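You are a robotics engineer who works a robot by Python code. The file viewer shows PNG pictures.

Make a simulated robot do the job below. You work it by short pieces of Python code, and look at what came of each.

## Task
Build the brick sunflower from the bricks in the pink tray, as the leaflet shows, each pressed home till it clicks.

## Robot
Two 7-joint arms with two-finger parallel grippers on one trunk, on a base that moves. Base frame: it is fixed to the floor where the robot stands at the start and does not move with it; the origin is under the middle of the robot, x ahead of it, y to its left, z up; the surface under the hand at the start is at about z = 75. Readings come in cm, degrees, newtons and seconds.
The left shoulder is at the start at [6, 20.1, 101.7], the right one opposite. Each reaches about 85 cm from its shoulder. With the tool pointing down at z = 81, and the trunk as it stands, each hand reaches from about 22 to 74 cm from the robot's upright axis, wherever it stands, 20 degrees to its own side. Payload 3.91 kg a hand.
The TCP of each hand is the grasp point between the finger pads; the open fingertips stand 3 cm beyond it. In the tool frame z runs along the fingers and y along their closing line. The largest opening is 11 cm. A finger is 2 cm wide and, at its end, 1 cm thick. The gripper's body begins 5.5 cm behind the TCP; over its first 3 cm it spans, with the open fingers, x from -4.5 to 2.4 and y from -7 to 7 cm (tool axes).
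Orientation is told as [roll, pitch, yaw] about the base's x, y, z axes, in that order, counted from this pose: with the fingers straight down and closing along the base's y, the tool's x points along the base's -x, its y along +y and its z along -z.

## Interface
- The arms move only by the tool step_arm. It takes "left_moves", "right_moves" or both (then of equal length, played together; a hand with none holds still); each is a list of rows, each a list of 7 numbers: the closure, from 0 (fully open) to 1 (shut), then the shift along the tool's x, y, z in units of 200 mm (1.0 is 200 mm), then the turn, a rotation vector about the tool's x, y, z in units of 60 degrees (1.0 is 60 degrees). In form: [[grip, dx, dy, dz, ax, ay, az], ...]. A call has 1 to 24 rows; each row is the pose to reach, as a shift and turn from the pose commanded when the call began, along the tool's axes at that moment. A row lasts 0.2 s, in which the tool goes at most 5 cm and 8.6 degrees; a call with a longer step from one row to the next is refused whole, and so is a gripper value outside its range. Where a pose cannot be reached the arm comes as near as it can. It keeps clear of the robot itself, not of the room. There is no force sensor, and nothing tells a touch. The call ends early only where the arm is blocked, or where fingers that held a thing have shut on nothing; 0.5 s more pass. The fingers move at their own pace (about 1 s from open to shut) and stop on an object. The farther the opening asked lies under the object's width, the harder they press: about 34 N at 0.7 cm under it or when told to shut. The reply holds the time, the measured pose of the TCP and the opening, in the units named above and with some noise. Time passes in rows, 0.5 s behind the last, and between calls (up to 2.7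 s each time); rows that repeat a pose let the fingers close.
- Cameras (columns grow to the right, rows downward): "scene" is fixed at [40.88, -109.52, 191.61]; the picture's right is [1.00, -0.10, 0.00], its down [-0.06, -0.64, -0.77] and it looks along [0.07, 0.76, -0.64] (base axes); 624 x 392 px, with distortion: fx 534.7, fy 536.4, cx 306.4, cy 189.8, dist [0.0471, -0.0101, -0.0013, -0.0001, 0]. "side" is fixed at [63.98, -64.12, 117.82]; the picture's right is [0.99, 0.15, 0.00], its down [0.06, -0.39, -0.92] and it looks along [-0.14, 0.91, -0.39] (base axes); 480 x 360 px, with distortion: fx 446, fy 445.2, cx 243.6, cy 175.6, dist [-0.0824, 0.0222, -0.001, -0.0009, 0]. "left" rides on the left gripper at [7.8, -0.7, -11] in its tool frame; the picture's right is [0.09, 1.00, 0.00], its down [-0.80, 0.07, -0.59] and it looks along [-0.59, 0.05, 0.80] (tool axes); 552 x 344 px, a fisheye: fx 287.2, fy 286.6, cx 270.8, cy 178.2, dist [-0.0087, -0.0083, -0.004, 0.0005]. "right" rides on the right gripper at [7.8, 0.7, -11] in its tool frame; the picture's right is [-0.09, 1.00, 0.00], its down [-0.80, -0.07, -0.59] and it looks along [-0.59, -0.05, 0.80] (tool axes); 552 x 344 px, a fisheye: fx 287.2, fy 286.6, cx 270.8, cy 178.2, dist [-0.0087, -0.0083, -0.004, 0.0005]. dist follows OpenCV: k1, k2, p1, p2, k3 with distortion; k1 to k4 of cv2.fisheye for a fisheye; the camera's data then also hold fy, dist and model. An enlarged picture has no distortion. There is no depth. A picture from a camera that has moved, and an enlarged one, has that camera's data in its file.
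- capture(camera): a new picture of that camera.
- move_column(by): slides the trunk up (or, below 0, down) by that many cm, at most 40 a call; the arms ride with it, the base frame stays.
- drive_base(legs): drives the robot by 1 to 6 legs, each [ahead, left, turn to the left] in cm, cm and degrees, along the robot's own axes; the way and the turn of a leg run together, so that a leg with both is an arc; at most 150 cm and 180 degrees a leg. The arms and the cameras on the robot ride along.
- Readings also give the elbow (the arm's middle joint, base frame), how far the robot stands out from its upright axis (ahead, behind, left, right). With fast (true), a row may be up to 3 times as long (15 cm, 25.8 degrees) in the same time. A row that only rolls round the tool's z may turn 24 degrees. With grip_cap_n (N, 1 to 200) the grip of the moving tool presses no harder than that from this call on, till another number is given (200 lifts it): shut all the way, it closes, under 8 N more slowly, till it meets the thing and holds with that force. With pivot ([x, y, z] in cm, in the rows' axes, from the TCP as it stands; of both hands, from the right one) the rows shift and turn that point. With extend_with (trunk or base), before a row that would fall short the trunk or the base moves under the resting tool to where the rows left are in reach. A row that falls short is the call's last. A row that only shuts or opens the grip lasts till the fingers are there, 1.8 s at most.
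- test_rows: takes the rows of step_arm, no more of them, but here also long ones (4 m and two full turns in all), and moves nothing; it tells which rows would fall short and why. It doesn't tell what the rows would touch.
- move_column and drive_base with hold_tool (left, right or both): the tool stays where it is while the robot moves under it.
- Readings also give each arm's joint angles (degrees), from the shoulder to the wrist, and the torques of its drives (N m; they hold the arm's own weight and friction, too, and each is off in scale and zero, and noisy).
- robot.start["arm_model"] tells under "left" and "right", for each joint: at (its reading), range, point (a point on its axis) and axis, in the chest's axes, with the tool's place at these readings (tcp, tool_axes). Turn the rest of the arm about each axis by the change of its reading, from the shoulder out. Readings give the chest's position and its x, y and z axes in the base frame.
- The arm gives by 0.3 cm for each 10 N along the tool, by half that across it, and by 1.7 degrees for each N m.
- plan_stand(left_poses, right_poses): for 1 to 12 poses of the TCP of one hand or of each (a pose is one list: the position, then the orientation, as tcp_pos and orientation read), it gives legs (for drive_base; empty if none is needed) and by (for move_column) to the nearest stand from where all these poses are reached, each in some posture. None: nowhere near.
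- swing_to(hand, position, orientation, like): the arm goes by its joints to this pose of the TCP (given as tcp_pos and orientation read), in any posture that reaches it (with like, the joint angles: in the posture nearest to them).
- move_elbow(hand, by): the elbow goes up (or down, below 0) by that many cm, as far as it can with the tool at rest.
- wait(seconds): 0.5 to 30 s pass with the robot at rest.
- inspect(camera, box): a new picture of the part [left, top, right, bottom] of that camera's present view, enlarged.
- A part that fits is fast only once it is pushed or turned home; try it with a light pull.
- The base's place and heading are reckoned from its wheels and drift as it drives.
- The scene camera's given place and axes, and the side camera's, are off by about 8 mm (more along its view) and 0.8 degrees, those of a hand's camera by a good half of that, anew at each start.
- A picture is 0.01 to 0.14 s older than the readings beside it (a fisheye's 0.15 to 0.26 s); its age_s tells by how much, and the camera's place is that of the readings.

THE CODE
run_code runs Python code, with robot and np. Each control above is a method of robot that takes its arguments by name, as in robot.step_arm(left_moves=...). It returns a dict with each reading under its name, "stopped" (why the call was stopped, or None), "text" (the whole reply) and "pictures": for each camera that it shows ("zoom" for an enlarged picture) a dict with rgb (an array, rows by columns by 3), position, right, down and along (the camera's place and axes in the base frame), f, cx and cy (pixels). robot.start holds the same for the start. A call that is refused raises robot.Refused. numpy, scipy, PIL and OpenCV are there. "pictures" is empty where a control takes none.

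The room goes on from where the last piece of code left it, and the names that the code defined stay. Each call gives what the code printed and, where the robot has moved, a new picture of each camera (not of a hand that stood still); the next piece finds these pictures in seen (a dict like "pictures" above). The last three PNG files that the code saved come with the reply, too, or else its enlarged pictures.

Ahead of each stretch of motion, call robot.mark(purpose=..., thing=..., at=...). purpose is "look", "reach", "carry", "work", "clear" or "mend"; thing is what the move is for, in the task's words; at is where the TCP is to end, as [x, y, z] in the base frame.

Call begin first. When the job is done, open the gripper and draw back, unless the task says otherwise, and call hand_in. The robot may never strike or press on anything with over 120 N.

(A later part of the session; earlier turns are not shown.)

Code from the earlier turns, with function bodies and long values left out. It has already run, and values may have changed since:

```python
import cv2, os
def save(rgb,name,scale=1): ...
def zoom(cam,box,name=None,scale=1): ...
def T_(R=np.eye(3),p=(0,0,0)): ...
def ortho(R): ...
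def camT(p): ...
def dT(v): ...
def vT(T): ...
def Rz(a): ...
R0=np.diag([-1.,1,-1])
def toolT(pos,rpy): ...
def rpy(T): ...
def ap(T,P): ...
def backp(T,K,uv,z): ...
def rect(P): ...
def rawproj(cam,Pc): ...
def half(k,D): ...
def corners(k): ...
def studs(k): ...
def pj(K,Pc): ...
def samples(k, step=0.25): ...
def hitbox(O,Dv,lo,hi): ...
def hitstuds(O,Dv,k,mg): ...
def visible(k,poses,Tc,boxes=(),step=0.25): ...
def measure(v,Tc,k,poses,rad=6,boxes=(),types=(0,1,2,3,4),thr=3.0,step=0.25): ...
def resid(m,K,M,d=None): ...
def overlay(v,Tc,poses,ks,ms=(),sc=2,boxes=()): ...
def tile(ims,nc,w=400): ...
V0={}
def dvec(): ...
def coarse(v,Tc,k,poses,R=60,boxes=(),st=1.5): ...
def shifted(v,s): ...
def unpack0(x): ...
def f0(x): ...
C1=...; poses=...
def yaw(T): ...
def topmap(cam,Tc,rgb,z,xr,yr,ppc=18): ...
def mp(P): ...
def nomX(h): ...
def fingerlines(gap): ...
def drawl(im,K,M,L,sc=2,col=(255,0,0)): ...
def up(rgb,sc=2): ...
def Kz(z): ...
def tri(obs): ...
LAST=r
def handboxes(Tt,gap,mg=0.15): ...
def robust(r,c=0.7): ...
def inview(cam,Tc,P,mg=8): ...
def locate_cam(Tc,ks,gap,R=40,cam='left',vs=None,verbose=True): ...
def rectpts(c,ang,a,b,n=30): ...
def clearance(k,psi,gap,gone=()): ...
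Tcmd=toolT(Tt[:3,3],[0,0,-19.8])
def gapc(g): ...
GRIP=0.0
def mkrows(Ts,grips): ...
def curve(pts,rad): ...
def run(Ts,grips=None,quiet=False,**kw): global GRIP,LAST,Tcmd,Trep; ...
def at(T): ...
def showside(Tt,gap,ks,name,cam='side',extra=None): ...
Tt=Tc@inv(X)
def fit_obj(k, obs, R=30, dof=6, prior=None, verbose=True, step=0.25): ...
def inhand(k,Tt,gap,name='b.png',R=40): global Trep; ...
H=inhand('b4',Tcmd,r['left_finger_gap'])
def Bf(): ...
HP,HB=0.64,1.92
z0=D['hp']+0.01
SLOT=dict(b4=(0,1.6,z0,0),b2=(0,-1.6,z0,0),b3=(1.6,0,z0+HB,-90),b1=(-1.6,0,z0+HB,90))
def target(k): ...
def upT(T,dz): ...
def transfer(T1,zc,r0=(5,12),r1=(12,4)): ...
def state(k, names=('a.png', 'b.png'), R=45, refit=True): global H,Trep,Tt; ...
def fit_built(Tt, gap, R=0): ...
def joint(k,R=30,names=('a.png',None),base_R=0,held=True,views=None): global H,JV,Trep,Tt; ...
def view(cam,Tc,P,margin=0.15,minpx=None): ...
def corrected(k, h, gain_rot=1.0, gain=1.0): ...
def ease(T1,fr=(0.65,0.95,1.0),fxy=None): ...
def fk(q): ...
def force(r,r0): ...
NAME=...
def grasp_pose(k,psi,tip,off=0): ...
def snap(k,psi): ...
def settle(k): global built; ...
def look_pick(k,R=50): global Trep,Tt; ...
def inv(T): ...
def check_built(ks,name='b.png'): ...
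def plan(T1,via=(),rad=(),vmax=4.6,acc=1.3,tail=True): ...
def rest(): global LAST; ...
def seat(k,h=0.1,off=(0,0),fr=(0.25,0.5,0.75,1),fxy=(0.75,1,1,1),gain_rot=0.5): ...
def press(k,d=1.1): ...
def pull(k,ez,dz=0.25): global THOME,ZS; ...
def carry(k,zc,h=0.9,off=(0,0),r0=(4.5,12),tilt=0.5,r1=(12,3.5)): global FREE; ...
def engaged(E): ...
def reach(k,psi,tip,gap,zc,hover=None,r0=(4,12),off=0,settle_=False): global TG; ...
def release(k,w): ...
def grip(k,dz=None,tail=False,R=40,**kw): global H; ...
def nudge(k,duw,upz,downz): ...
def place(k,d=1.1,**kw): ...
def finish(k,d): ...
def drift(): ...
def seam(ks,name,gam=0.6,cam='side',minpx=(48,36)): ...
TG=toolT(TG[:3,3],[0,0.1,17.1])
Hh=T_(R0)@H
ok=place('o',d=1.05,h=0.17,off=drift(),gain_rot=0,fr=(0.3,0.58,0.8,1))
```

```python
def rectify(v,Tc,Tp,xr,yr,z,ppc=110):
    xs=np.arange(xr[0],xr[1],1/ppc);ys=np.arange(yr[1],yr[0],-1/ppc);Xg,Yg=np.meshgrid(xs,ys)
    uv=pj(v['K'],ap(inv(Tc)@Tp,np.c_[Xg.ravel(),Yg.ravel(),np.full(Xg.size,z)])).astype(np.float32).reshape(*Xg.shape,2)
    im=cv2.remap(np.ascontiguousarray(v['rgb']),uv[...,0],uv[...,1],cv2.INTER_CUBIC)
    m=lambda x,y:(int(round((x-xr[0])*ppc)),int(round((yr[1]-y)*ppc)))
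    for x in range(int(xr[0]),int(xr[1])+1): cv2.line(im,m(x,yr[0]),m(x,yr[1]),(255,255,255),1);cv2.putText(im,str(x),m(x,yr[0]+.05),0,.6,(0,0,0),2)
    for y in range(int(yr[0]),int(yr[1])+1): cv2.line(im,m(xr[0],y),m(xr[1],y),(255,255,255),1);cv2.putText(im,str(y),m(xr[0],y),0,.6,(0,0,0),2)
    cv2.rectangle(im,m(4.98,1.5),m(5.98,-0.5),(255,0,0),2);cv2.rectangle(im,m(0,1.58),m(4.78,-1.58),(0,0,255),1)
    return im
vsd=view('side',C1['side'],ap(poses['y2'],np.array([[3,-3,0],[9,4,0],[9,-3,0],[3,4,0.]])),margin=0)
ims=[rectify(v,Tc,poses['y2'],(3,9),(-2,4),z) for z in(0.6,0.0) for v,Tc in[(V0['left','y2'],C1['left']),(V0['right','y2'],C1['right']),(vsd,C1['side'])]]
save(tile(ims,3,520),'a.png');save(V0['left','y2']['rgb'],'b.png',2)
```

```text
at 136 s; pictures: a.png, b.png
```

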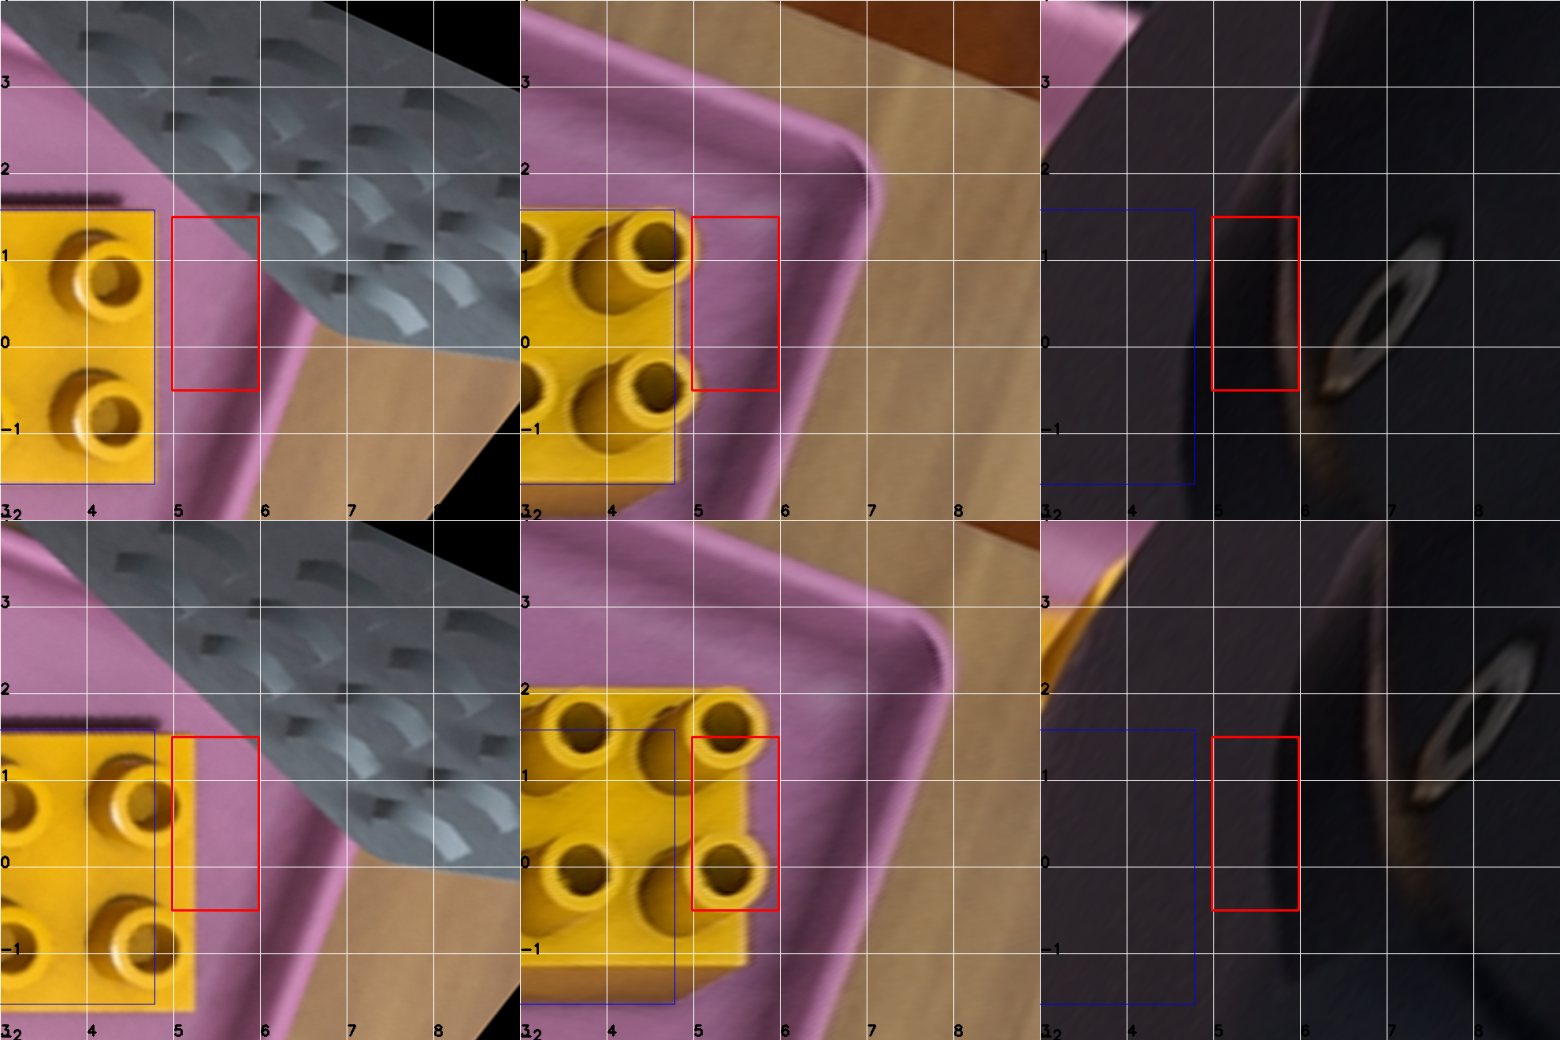

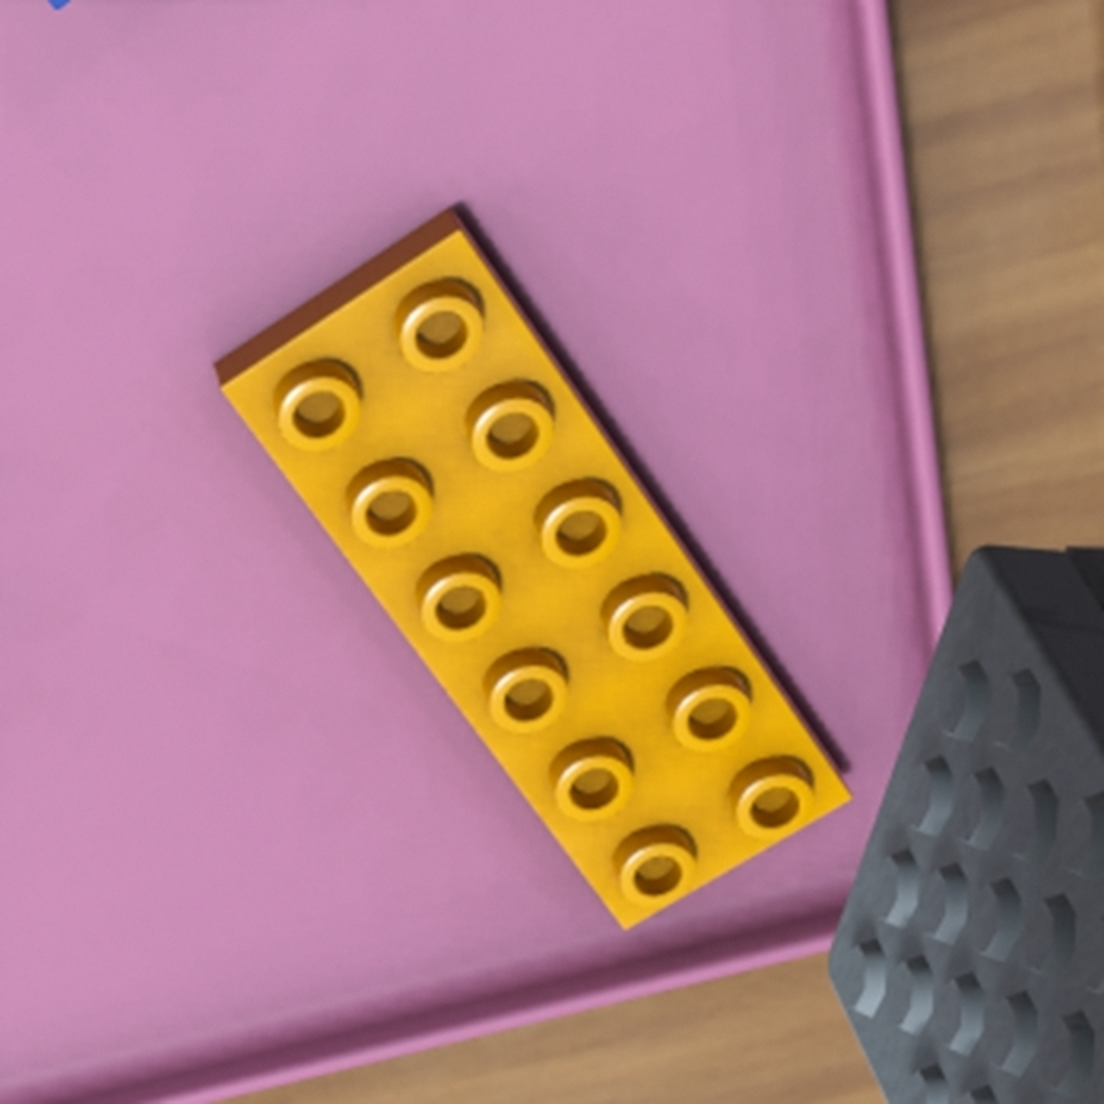

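```python
SLOT.update(o=(-0.005,-0.02,z0+5*HB+HP+0.0,90),y2=(-0.005,-0.02,z0+5*HB+2*HP,0),y1=(-0.005,-0.02,z0+5*HB+3*HP,-90),br=(-0.005,-0.02,z0+5*HB+4*HP,0))
NAME.update(y2='first yellow plate',y1='second yellow plate')
release('o',7.8)
reach('y2',43.4,0.2,4.6,(95.5,85),settle_=True)
fit_built(Tt,8,R=10);settle('o');check_built(['o'])
```

```text
20 rows t 141.2 cmd [50.04  48.297 80.65 ] [ 0.     0.    43.379] read [49.76, 48.33, 80.52] [-0.3, 0.4, 43.5] gap 4.58 
   q [53.8, 43.4, -25.2, 64.2, 12.5, 56.6, -11.8] tau [-2.64, -18.92, -0.42, -6.44, -0.05, -0.15, -0.03] chest z 101.73
rest t 141.7 [49.78, 48.33, 80.53] [-0.2, 0.2, 43.4]
cam fit {'y2': ((4, -8), 207, 0.27)}
 tool-cmd [-0.074  0.069 -0.014] [-0.559 -0.393  0.055]  tool-rep [0.13  0.039 0.022] [-0.364 -0.567 -0.082]
 base plate [ 61.733 -10.312] 114.01 moved [-0.014 -0.052] [0.22, 0.17]
o against its place [-0.004 -0.019 -0.015 -0.199 -0.185  0.146]
at 142 s; pictures: scene, left, side, a.png, b.png
```

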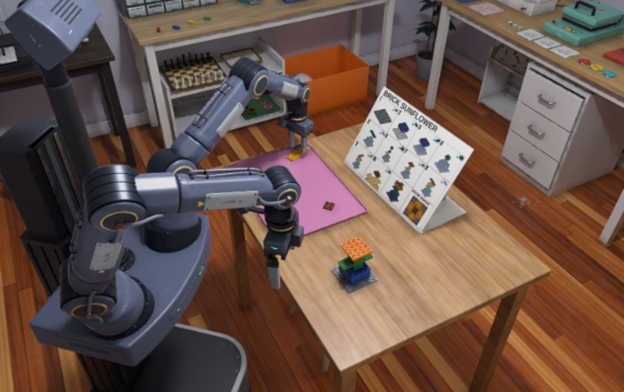

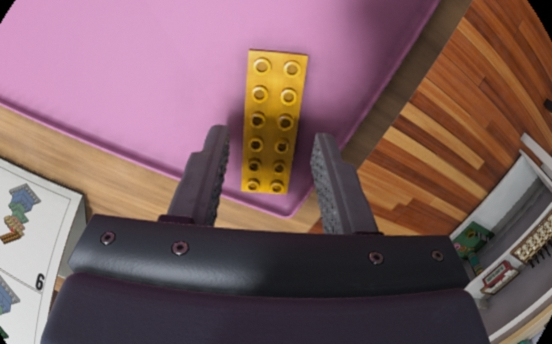

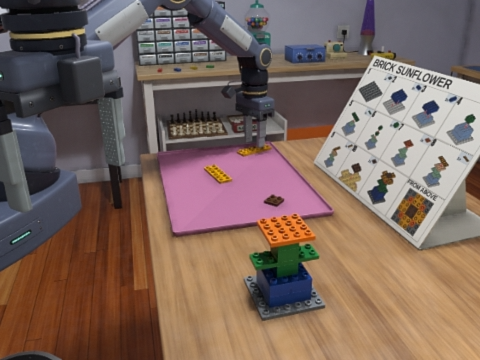

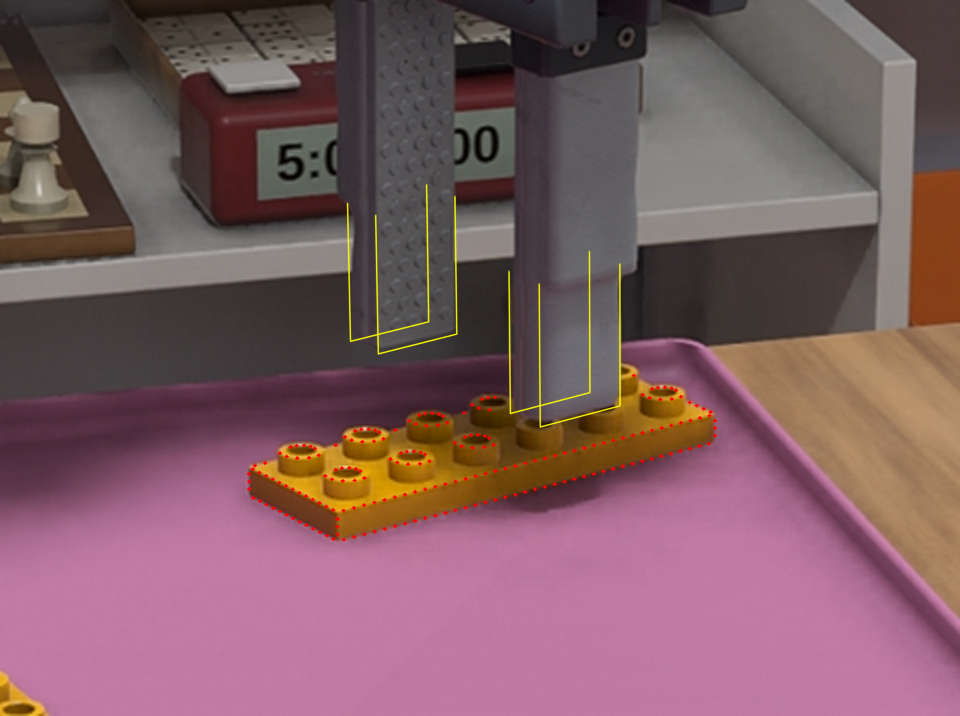

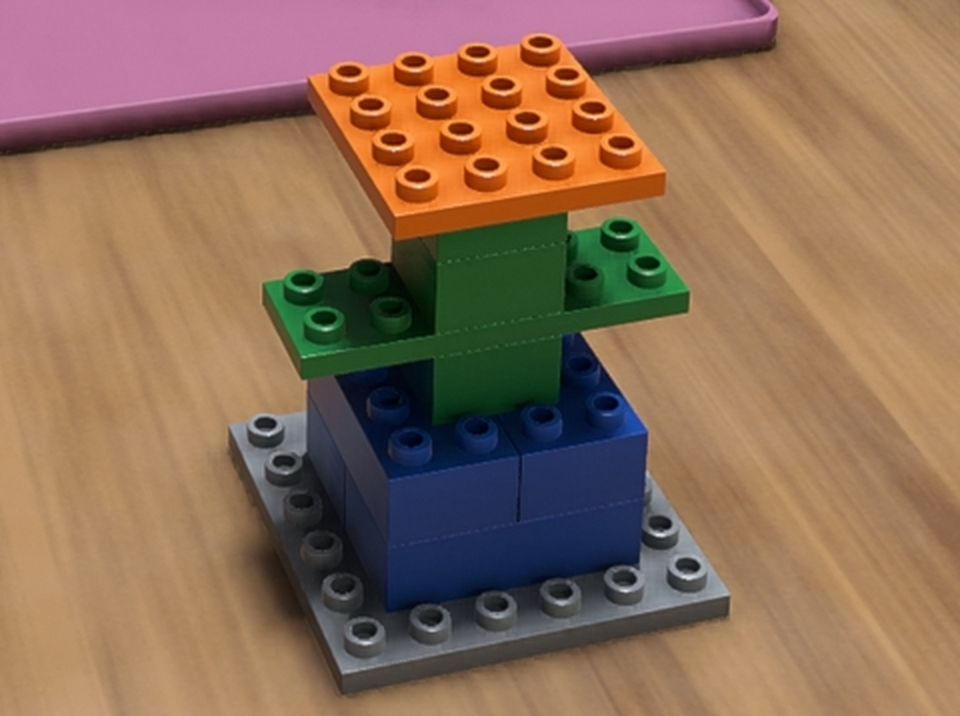

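```python
grip('y2',dz=0.04,tail=True)
showside(TG,LAST['left_finger_gap'],['y2'],'a.png');
```

```text
5 rows t 143.5 cmd [50.114 48.228 78.738] [ 0.     0.    43.379] read [49.78, 48.35, 78.55] [0.2, -0.1, 43.3] gap 3.06 
   q [54.1, 45.2, -24.9, 64.4, 12.7, 54.3, -11.7] tau [-2.24, -18.64, -0.41, -6.22, -0.04, 0.09, -0.09] chest z 101.73
 fit y2 [(1, -1)] [(282, 0.25)]
 in hand (x ahead, z up): [-0.044  0.02  -3.195] [-0.004  0.267  0.534] rep [49.765 48.321 78.593] [ 0.143 -0.08  43.536]
at 144 s; pictures: scene, left, side, b.png, a.png
```

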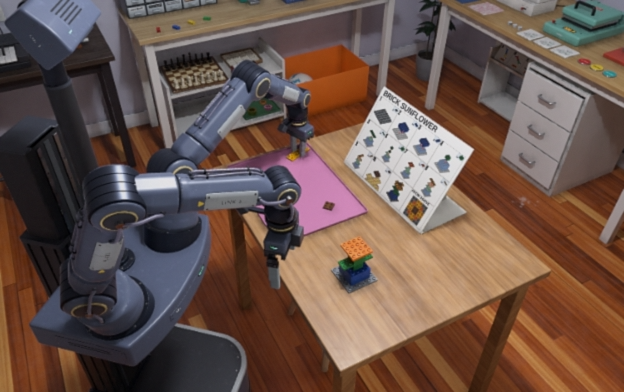

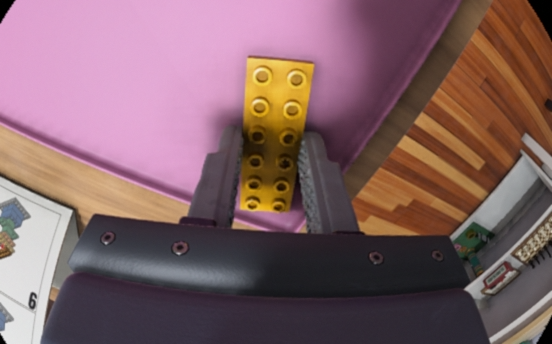

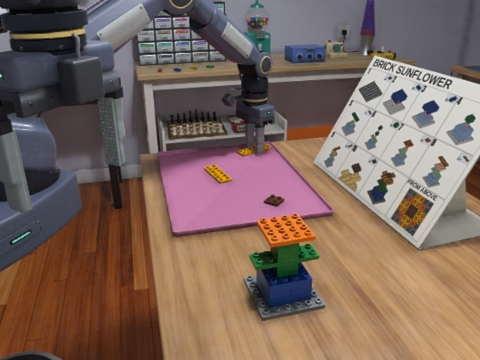

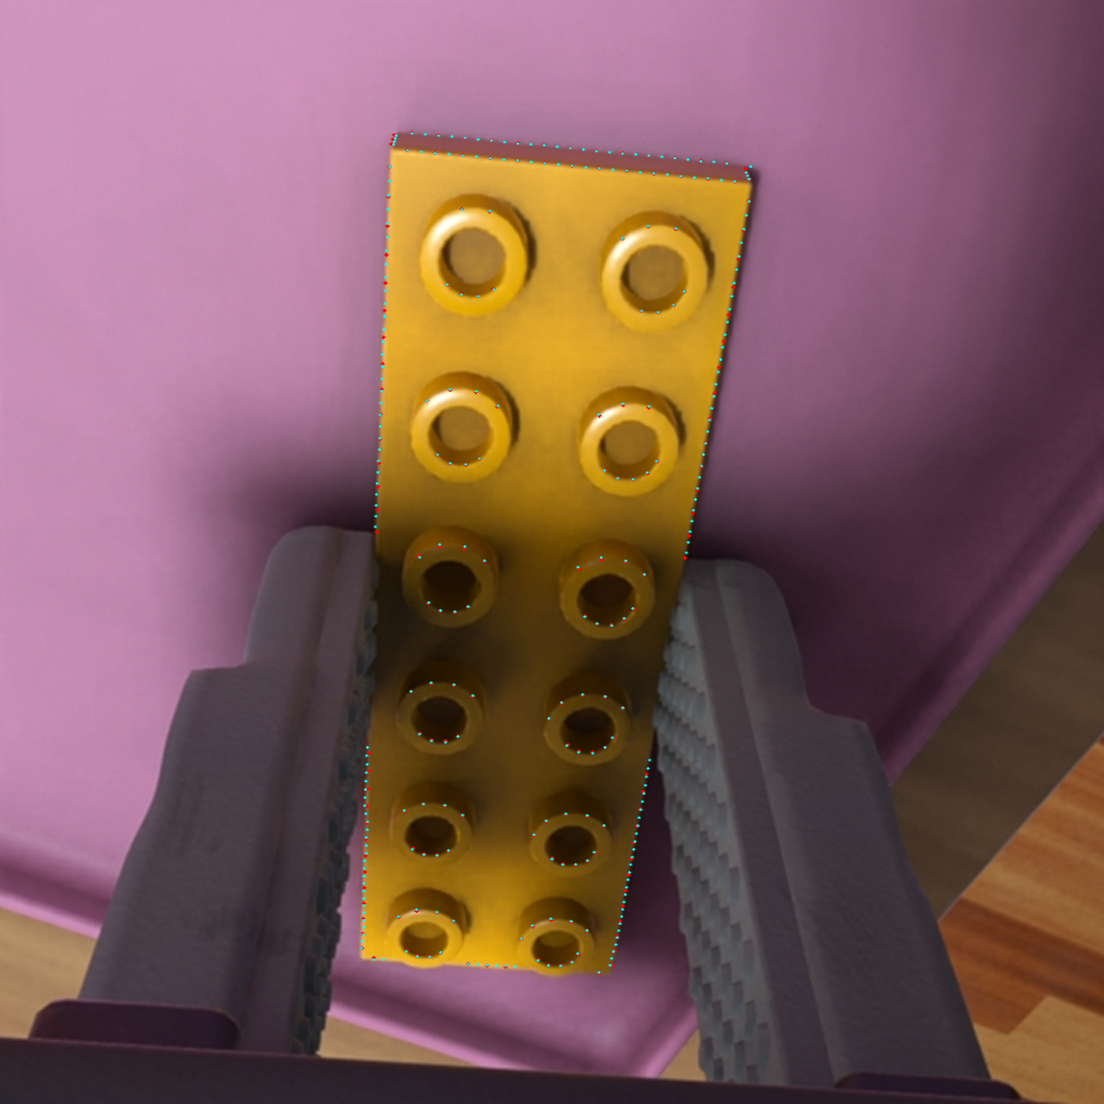

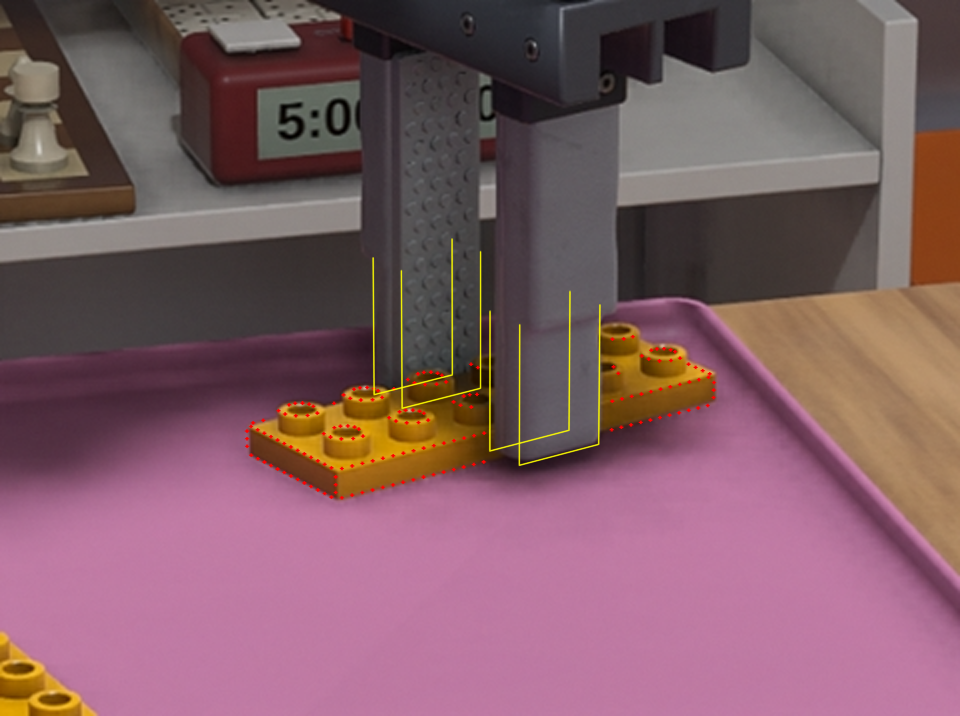

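```python
E=carry('y2',(86,95),h=0.75,off=(0.06,-0.05),tilt=0.6)
```

```text
goal [ 61.766 -10.331  89.883] [-0.16  -0.32  24.017]
20 rows t 147.7 cmd [ 61.841 -10.353  90.633] [-0.16  -0.32  24.017] read [61.53, -10.39, 90.47] [0.1, -0.3, 24.2] gap 3.06 
   q [-16.4, 47.1, -22.3, 73.2, -4.6, 62.0, 46.9] tau [-5.2, -15.62, 0.82, -6.79, -0.09, -0.15, -0.04] chest z 101.78
rest t 148.2 [61.53, -10.38, 90.5] [0.1, -0.3, 24.2]
 fits [('le', 'y2', 191, 0.4), ('le', 'base', 83, 0.33), ('le', 'o', 73, 0.35), ('si', 'y2', 167, 0.4), ('si', 'o', 142, 0.39), ('si', 'base', 294, 0.29), ('sc', 'y2', 145, 0.35), ('sc', 'base', 276, 0.23), ('sc', 'o', 133, 0.38)]
 OFFSET (U,W,up | rot) [-0.023  0.061  0.91  -0.395 -0.128  0.182] 
 in hand [-0.032  0.006 -3.217] [ 0.001 -0.376  0.218]  base [ 61.737 -10.321  75.175] 113.99
 tool-cmd [-0.132  0.058  0.182] [ 0.142 -0.025  0.154]  tool-read [-0.023 -0.036  0.106] [-0.087 -0.019 -0.042]
at 148 s; pictures: scene, left, side, a.png, b.png
```

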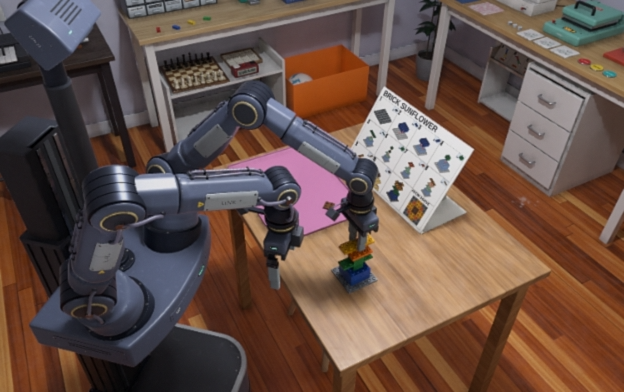

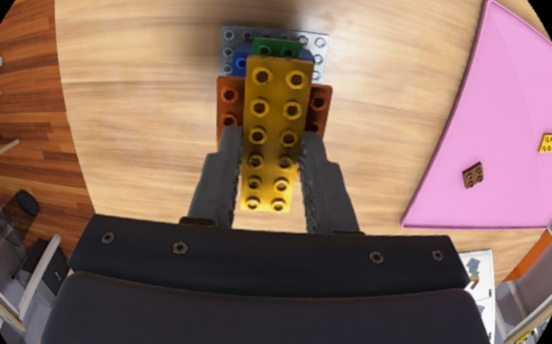

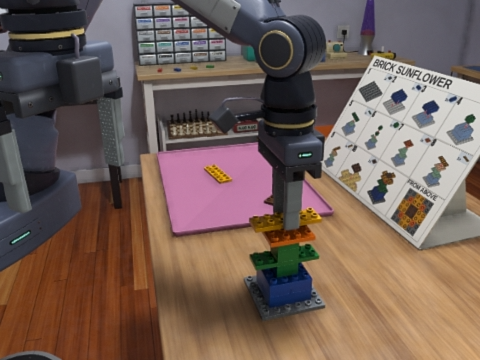

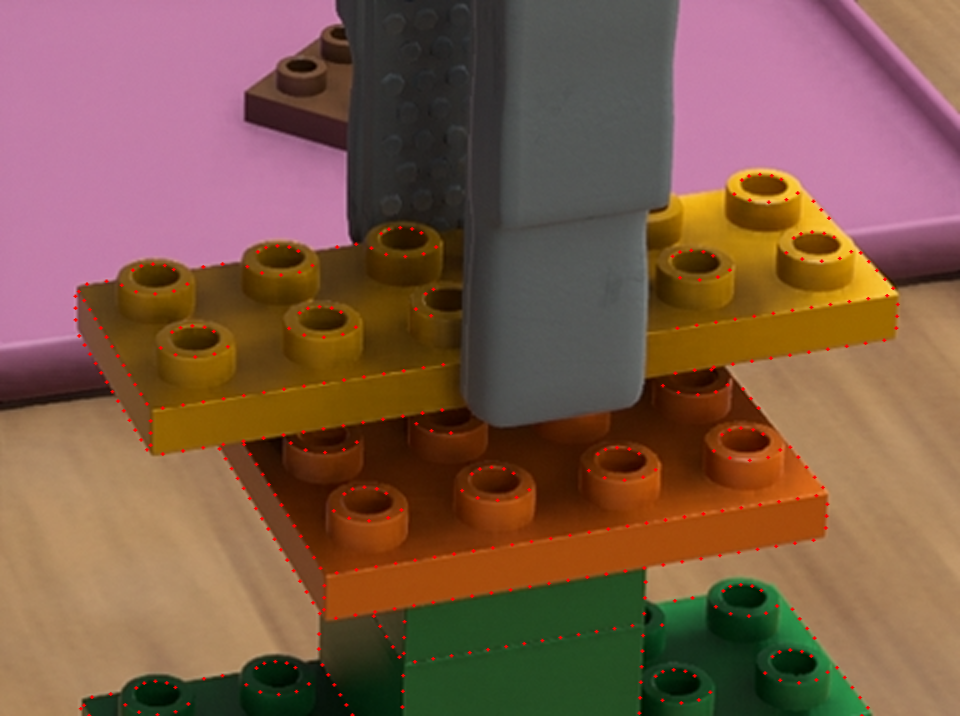

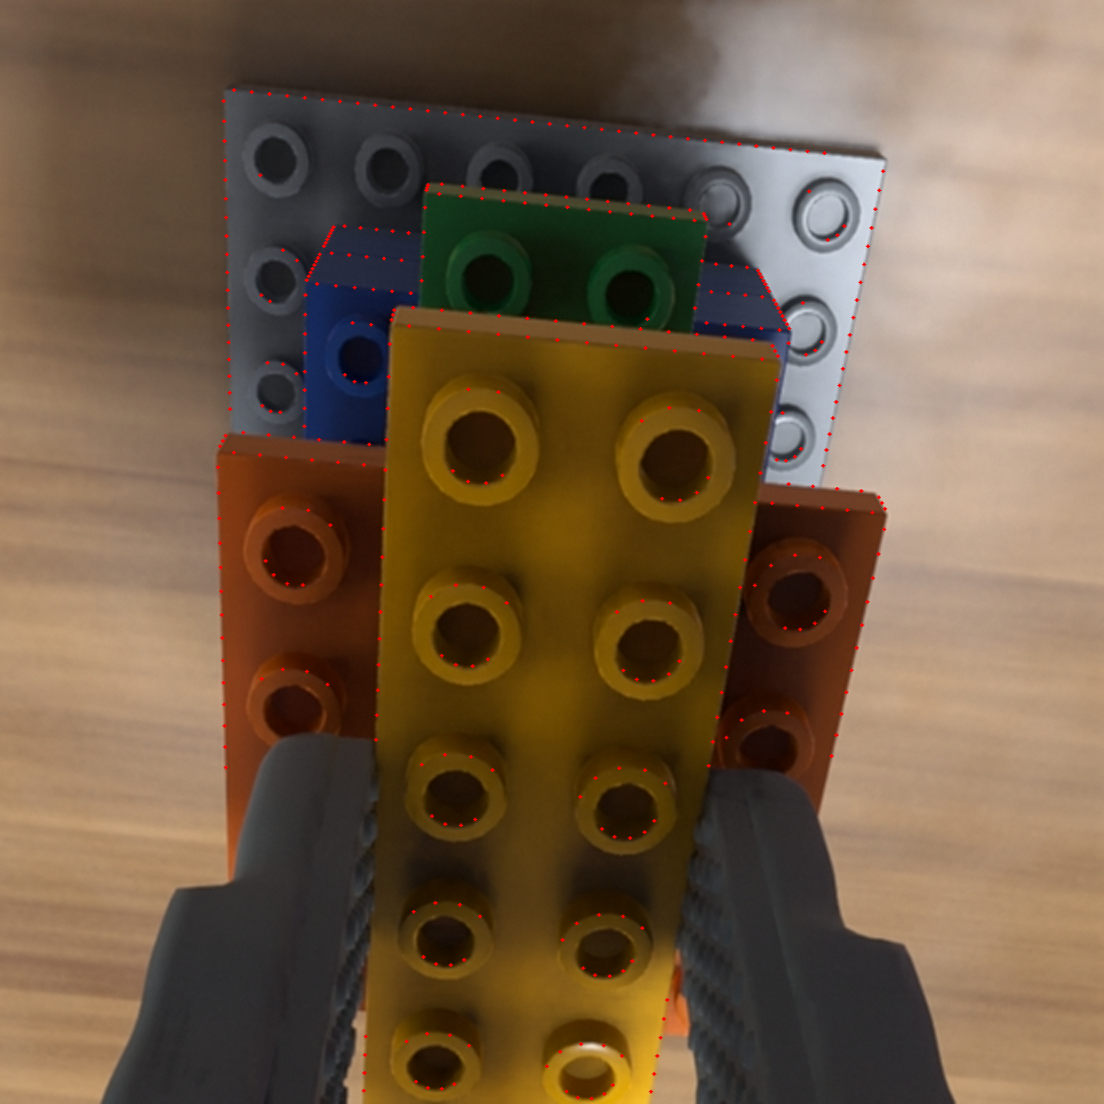

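```python
E=seat('y2',h=0.12,off=(0.01,-0.01),gain_rot=0,fr=(0.3,0.56,0.78,1));print(engaged(E))
```

```text
4 rows t 149.3 cmd [ 61.9   -10.404  89.842] [-0.16  -0.32  24.017] read [61.58, -10.45, 90.0] [0.0, -0.3, 24.2] gap 3.06 
   q [-16.1, 47.8, -22.2, 73.0, -4.5, 61.4, 46.9] tau [-3.85, -12.31, 0.94, -5.78, 0.13, -0.54, -0.11] chest z 101.79
rest t 149.8 [61.58, -10.45, 90.0] [0.0, -0.3, 24.2]
force [ 1.67  -0.572 -7.428]
 fits [('le', 'y2', 190, 0.35), ('le', 'base', 121, 0.39), ('le', 'o', 76, 0.32), ('si', 'y2', 163, 0.51), ('si', 'o', 105, 0.6), ('si', 'base', 295, 0.28), ('sc', 'y2', 145, 0.32), ('sc', 'base', 272, 0.32), ('sc', 'o', 125, 0.44)]
 OFFSET (U,W,up | rot) [-0.003 -0.012  0.329 -0.265 -0.135  0.231] 
 in hand [-0.035  0.008 -3.216] [-0.026 -0.182  0.248]  base [ 61.798 -10.323  75.175] 113.93
 tool-cmd [-0.082  0.051  0.389] [ 0.078 -0.063  0.171]  tool-read [ 0.034  0.06  -0.019] [-0.076 -0.085 -0.04 ]
True
at 150 s; pictures: scene, left, side, a.png
```

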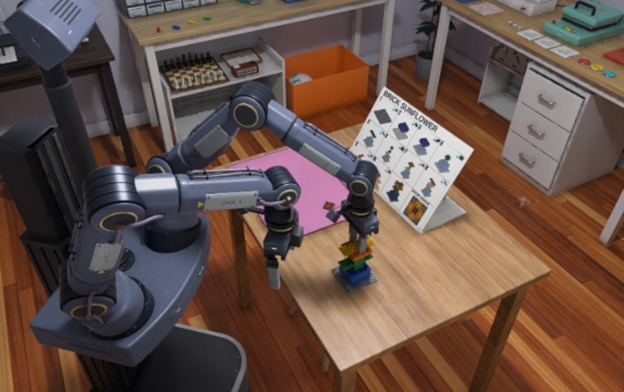

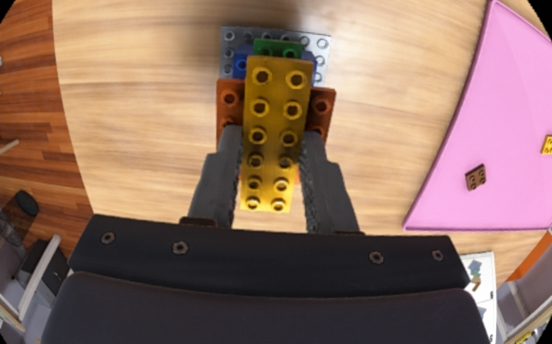

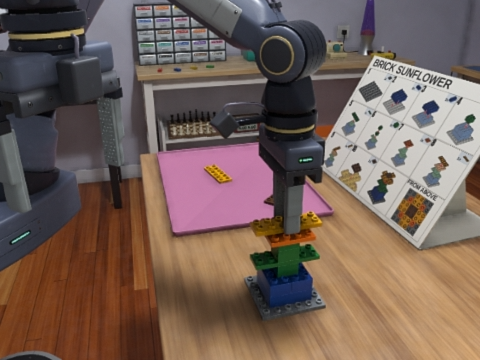

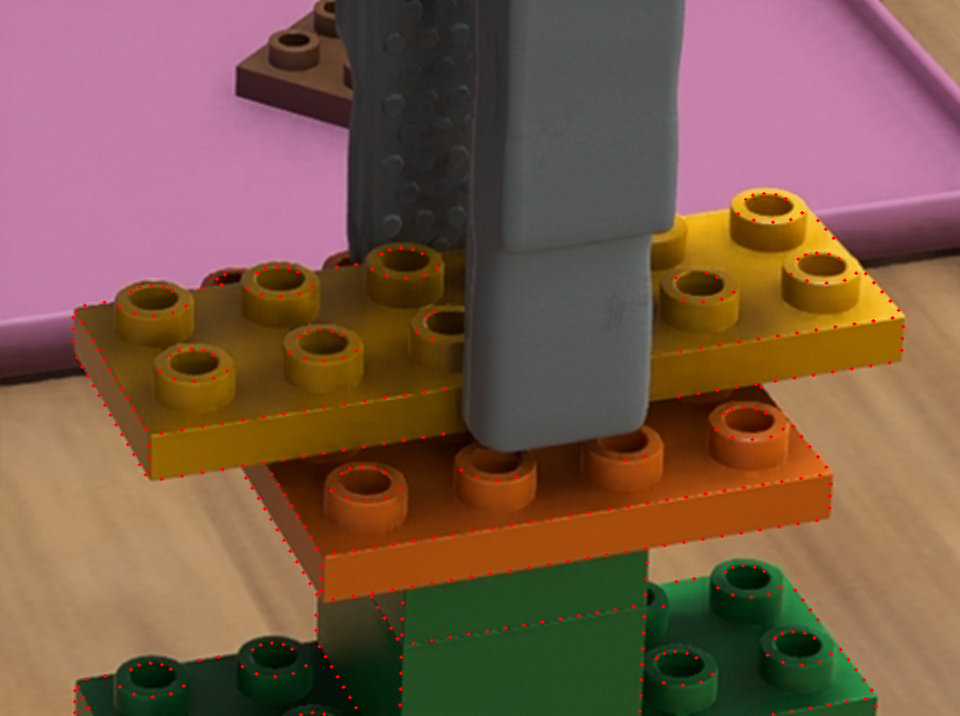

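```python
Tp=target('y2')[:3,3]+[0,0,HP+0.43+3]
robot.mark(purpose='work',thing='first yellow plate, pressed home from above with the fingertips',at=at(T_(np.eye(3),Tp)))
T=upT(Tcmd,0.24);run([T,T],[GRIP,gapc(4.0)],quiet=True)
T1=upT(Tcmd,1.35);r=run([upT(Tcmd,0.9),T1,T1],[GRIP,GRIP,gapc(0.7)])
poses['y2']=upT(target('y2'),0.33)
E=joint('y2',held=False)
```

```text
3 rows t 152.3 cmd [ 61.9   -10.404  91.432] [-0.16  -0.32  24.017] read [61.83, -10.47, 91.26] [0.1, -0.2, 24.2] gap 0.74 
   q [-16.6, 47.0, -22.2, 72.0, -4.6, 63.4, 46.9] tau [-4.99, -15.42, 0.68, -7.19, -0.05, -0.05, -0.07] chest z 101.78
 fits [('le', 'y2', 101, 0.33), ('le', 'base', 59, 0.34), ('le', 'o', 115, 0.3), ('si', 'y2', 198, 0.4), ('si', 'o', 118, 0.5), ('si', 'base', 291, 0.31), ('sc', 'y2', 181, 0.3), ('sc', 'base', 272, 0.26), ('sc', 'o', 142, 0.4)]
 OFFSET (U,W,up | rot) [-0.006 -0.017  0.331 -0.347 -0.135  0.129] 
 in hand [-0.087  0.067 -4.501] [-0.058 -0.345  0.136]  base [ 61.804 -10.325  75.174] 113.94
 tool-cmd [-0.004  0.007  0.086] [0.157 0.049 0.114]  tool-read [-0.146 -0.047 -0.024] [-0.036 -0.08  -0.052]
at 152 s; pictures: scene, left, side, a.png
```

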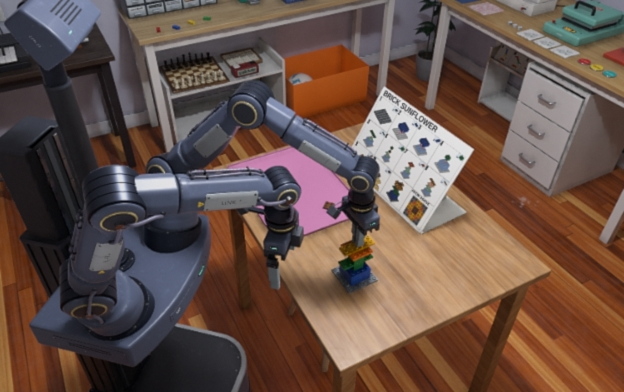

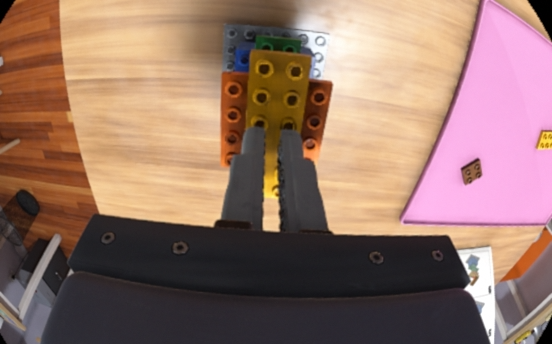

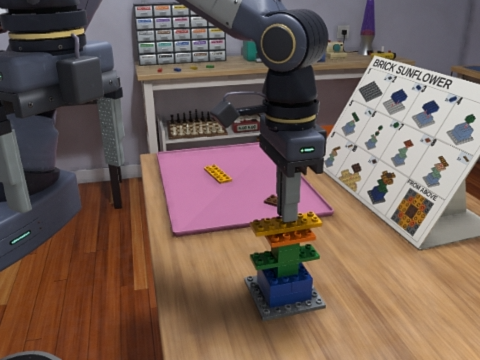

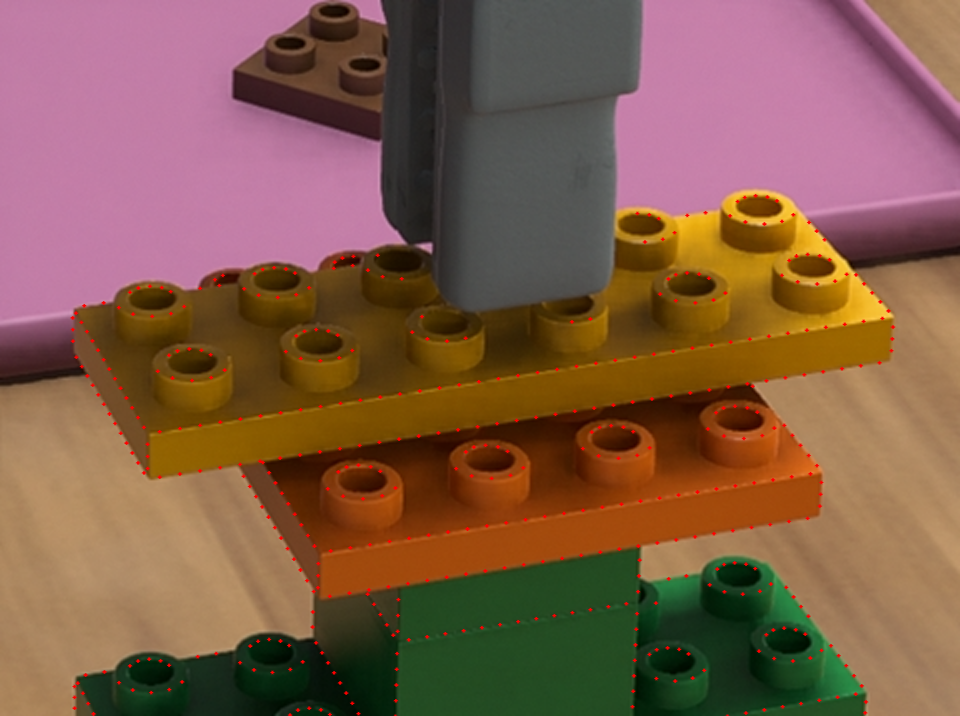

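```python
FREE=LAST
r=run(ease(upT(Tcmd,-2.1),(0.2,0.45,0.72,0.95,1)));print('force',force(r,FREE))
poses['y2']=upT(target('y2'),0.1)
E=joint('y2',held=False)
```

```text
5 rows t 153.5 cmd [ 61.9   -10.404  89.332] [-0.16  -0.32  24.017] read [61.72, -10.41, 90.65] [-0.2, -0.3, 24.2] gap 0.75 
   q [-16.1, 47.8, -22.1, 72.2, -4.5, 62.1, 46.8] tau [-0.29, -1.71, 0.62, 0.73, 0.18, -0.84, -0.14] chest z 101.75
force [  3.245  -1.192 -31.845]
 fits [('le', 'y2', 101, 0.34), ('le', 'base', 74, 0.35), ('le', 'o', 107, 0.28), ('si', 'y2', 177, 0.4), ('si', 'o', 125, 0.8), ('si', 'base', 292, 0.28), ('sc', 'y2', 165, 0.39), ('sc', 'base', 265, 0.25), ('sc', 'o', 147, 0.47)]
 OFFSET (U,W,up | rot) [-0.003 -0.012 -0.003 -0.267 -0.087  0.137] 
 in hand [-0.101  0.091 -4.098] [-0.068 -0.016  0.45 ]  base [ 61.808 -10.33   75.174] 113.97
 tool-cmd [0.001 0.    1.45 ] [-0.092 -0.216  0.156]  tool-read [-0.118  0.008 -0.063] [-0.043 -0.227 -0.041]
at 154 s; pictures: scene, left, side, a.png
```

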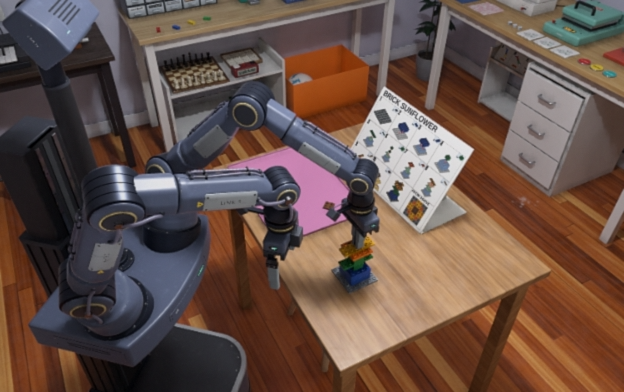

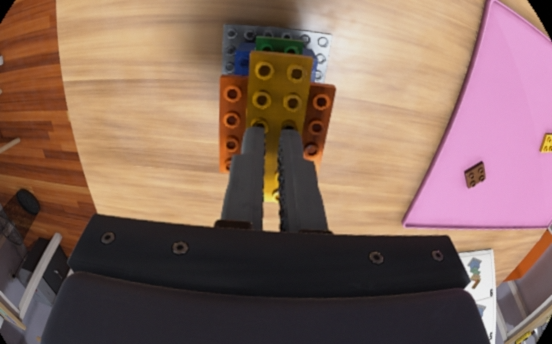

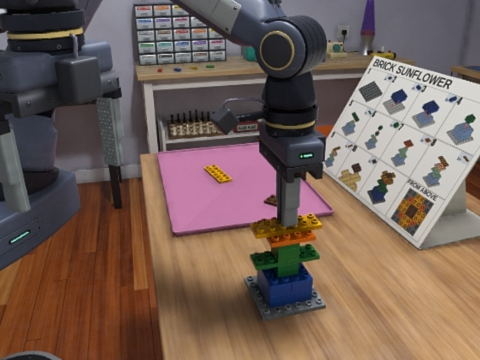

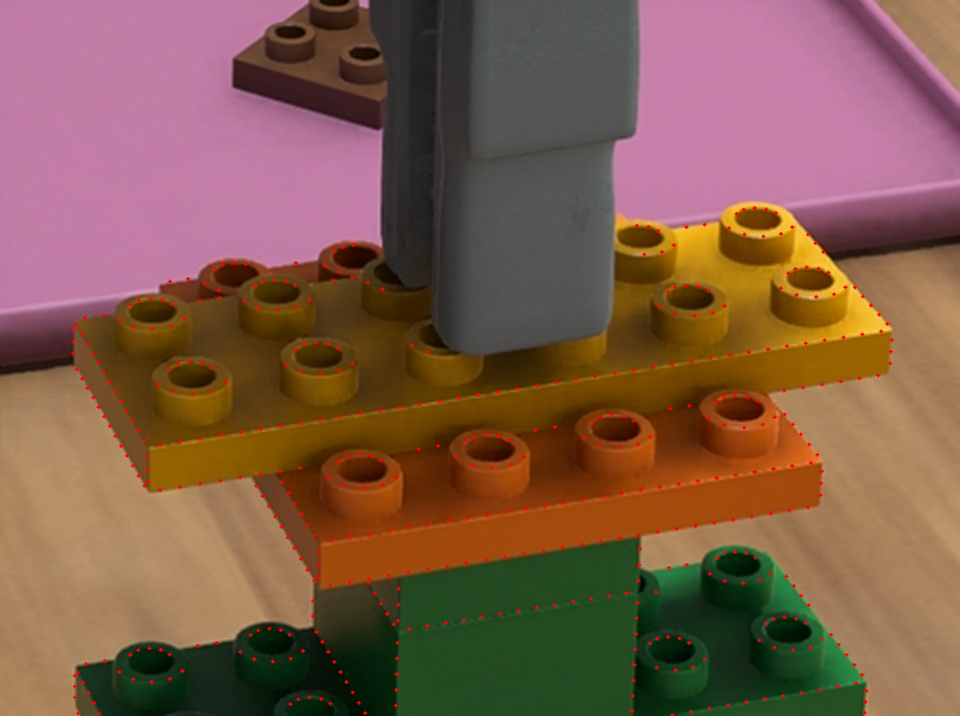

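```python
settle('y2')
reach('y1',35.3,0.1,11.0,(96.5,85),settle_=True)
fit_built(Tt,8,R=10);settle('y2');check_built(['o','y2'])
```

```text
17 rows t 157.1 cmd [43.353 31.109 80.65 ] [ 0.     0.    35.286] read [43.09, 31.2, 80.56] [0.0, 0.1, 35.3] gap 11.0 
   q [33.9, 25.8, -29.2, 107.8, 3.8, 32.0, -6.6] tau [-2.15, -12.7, 0.3, -4.71, -0.04, -0.09, -0.07] chest z 101.75
rest t 157.6 [43.09, 31.2, 80.59] [0.0, 0.0, 35.3]
cam fit {'y1': ((2, 1), 234, 0.37), 'br': ((13, 2), 85, 0.35)}
 tool-cmd [0.016 0.122 0.041] [-0.007 -0.05  -0.052]  tool-rep [-0.029 -0.076  0.07 ] [-0.098 -0.052 -0.1  ]
 base plate [ 61.746 -10.321] 113.94 moved [-0.062  0.01 ] [0.23, 0.18]
o against its place [-0.008 -0.016 -0.013 -0.153 -0.281  0.176]
y2 against its place [ 0.009 -0.018 -0.001  0.269 -0.121  0.193]
at 158 s; pictures: scene, left, side, a.png, b.png
```

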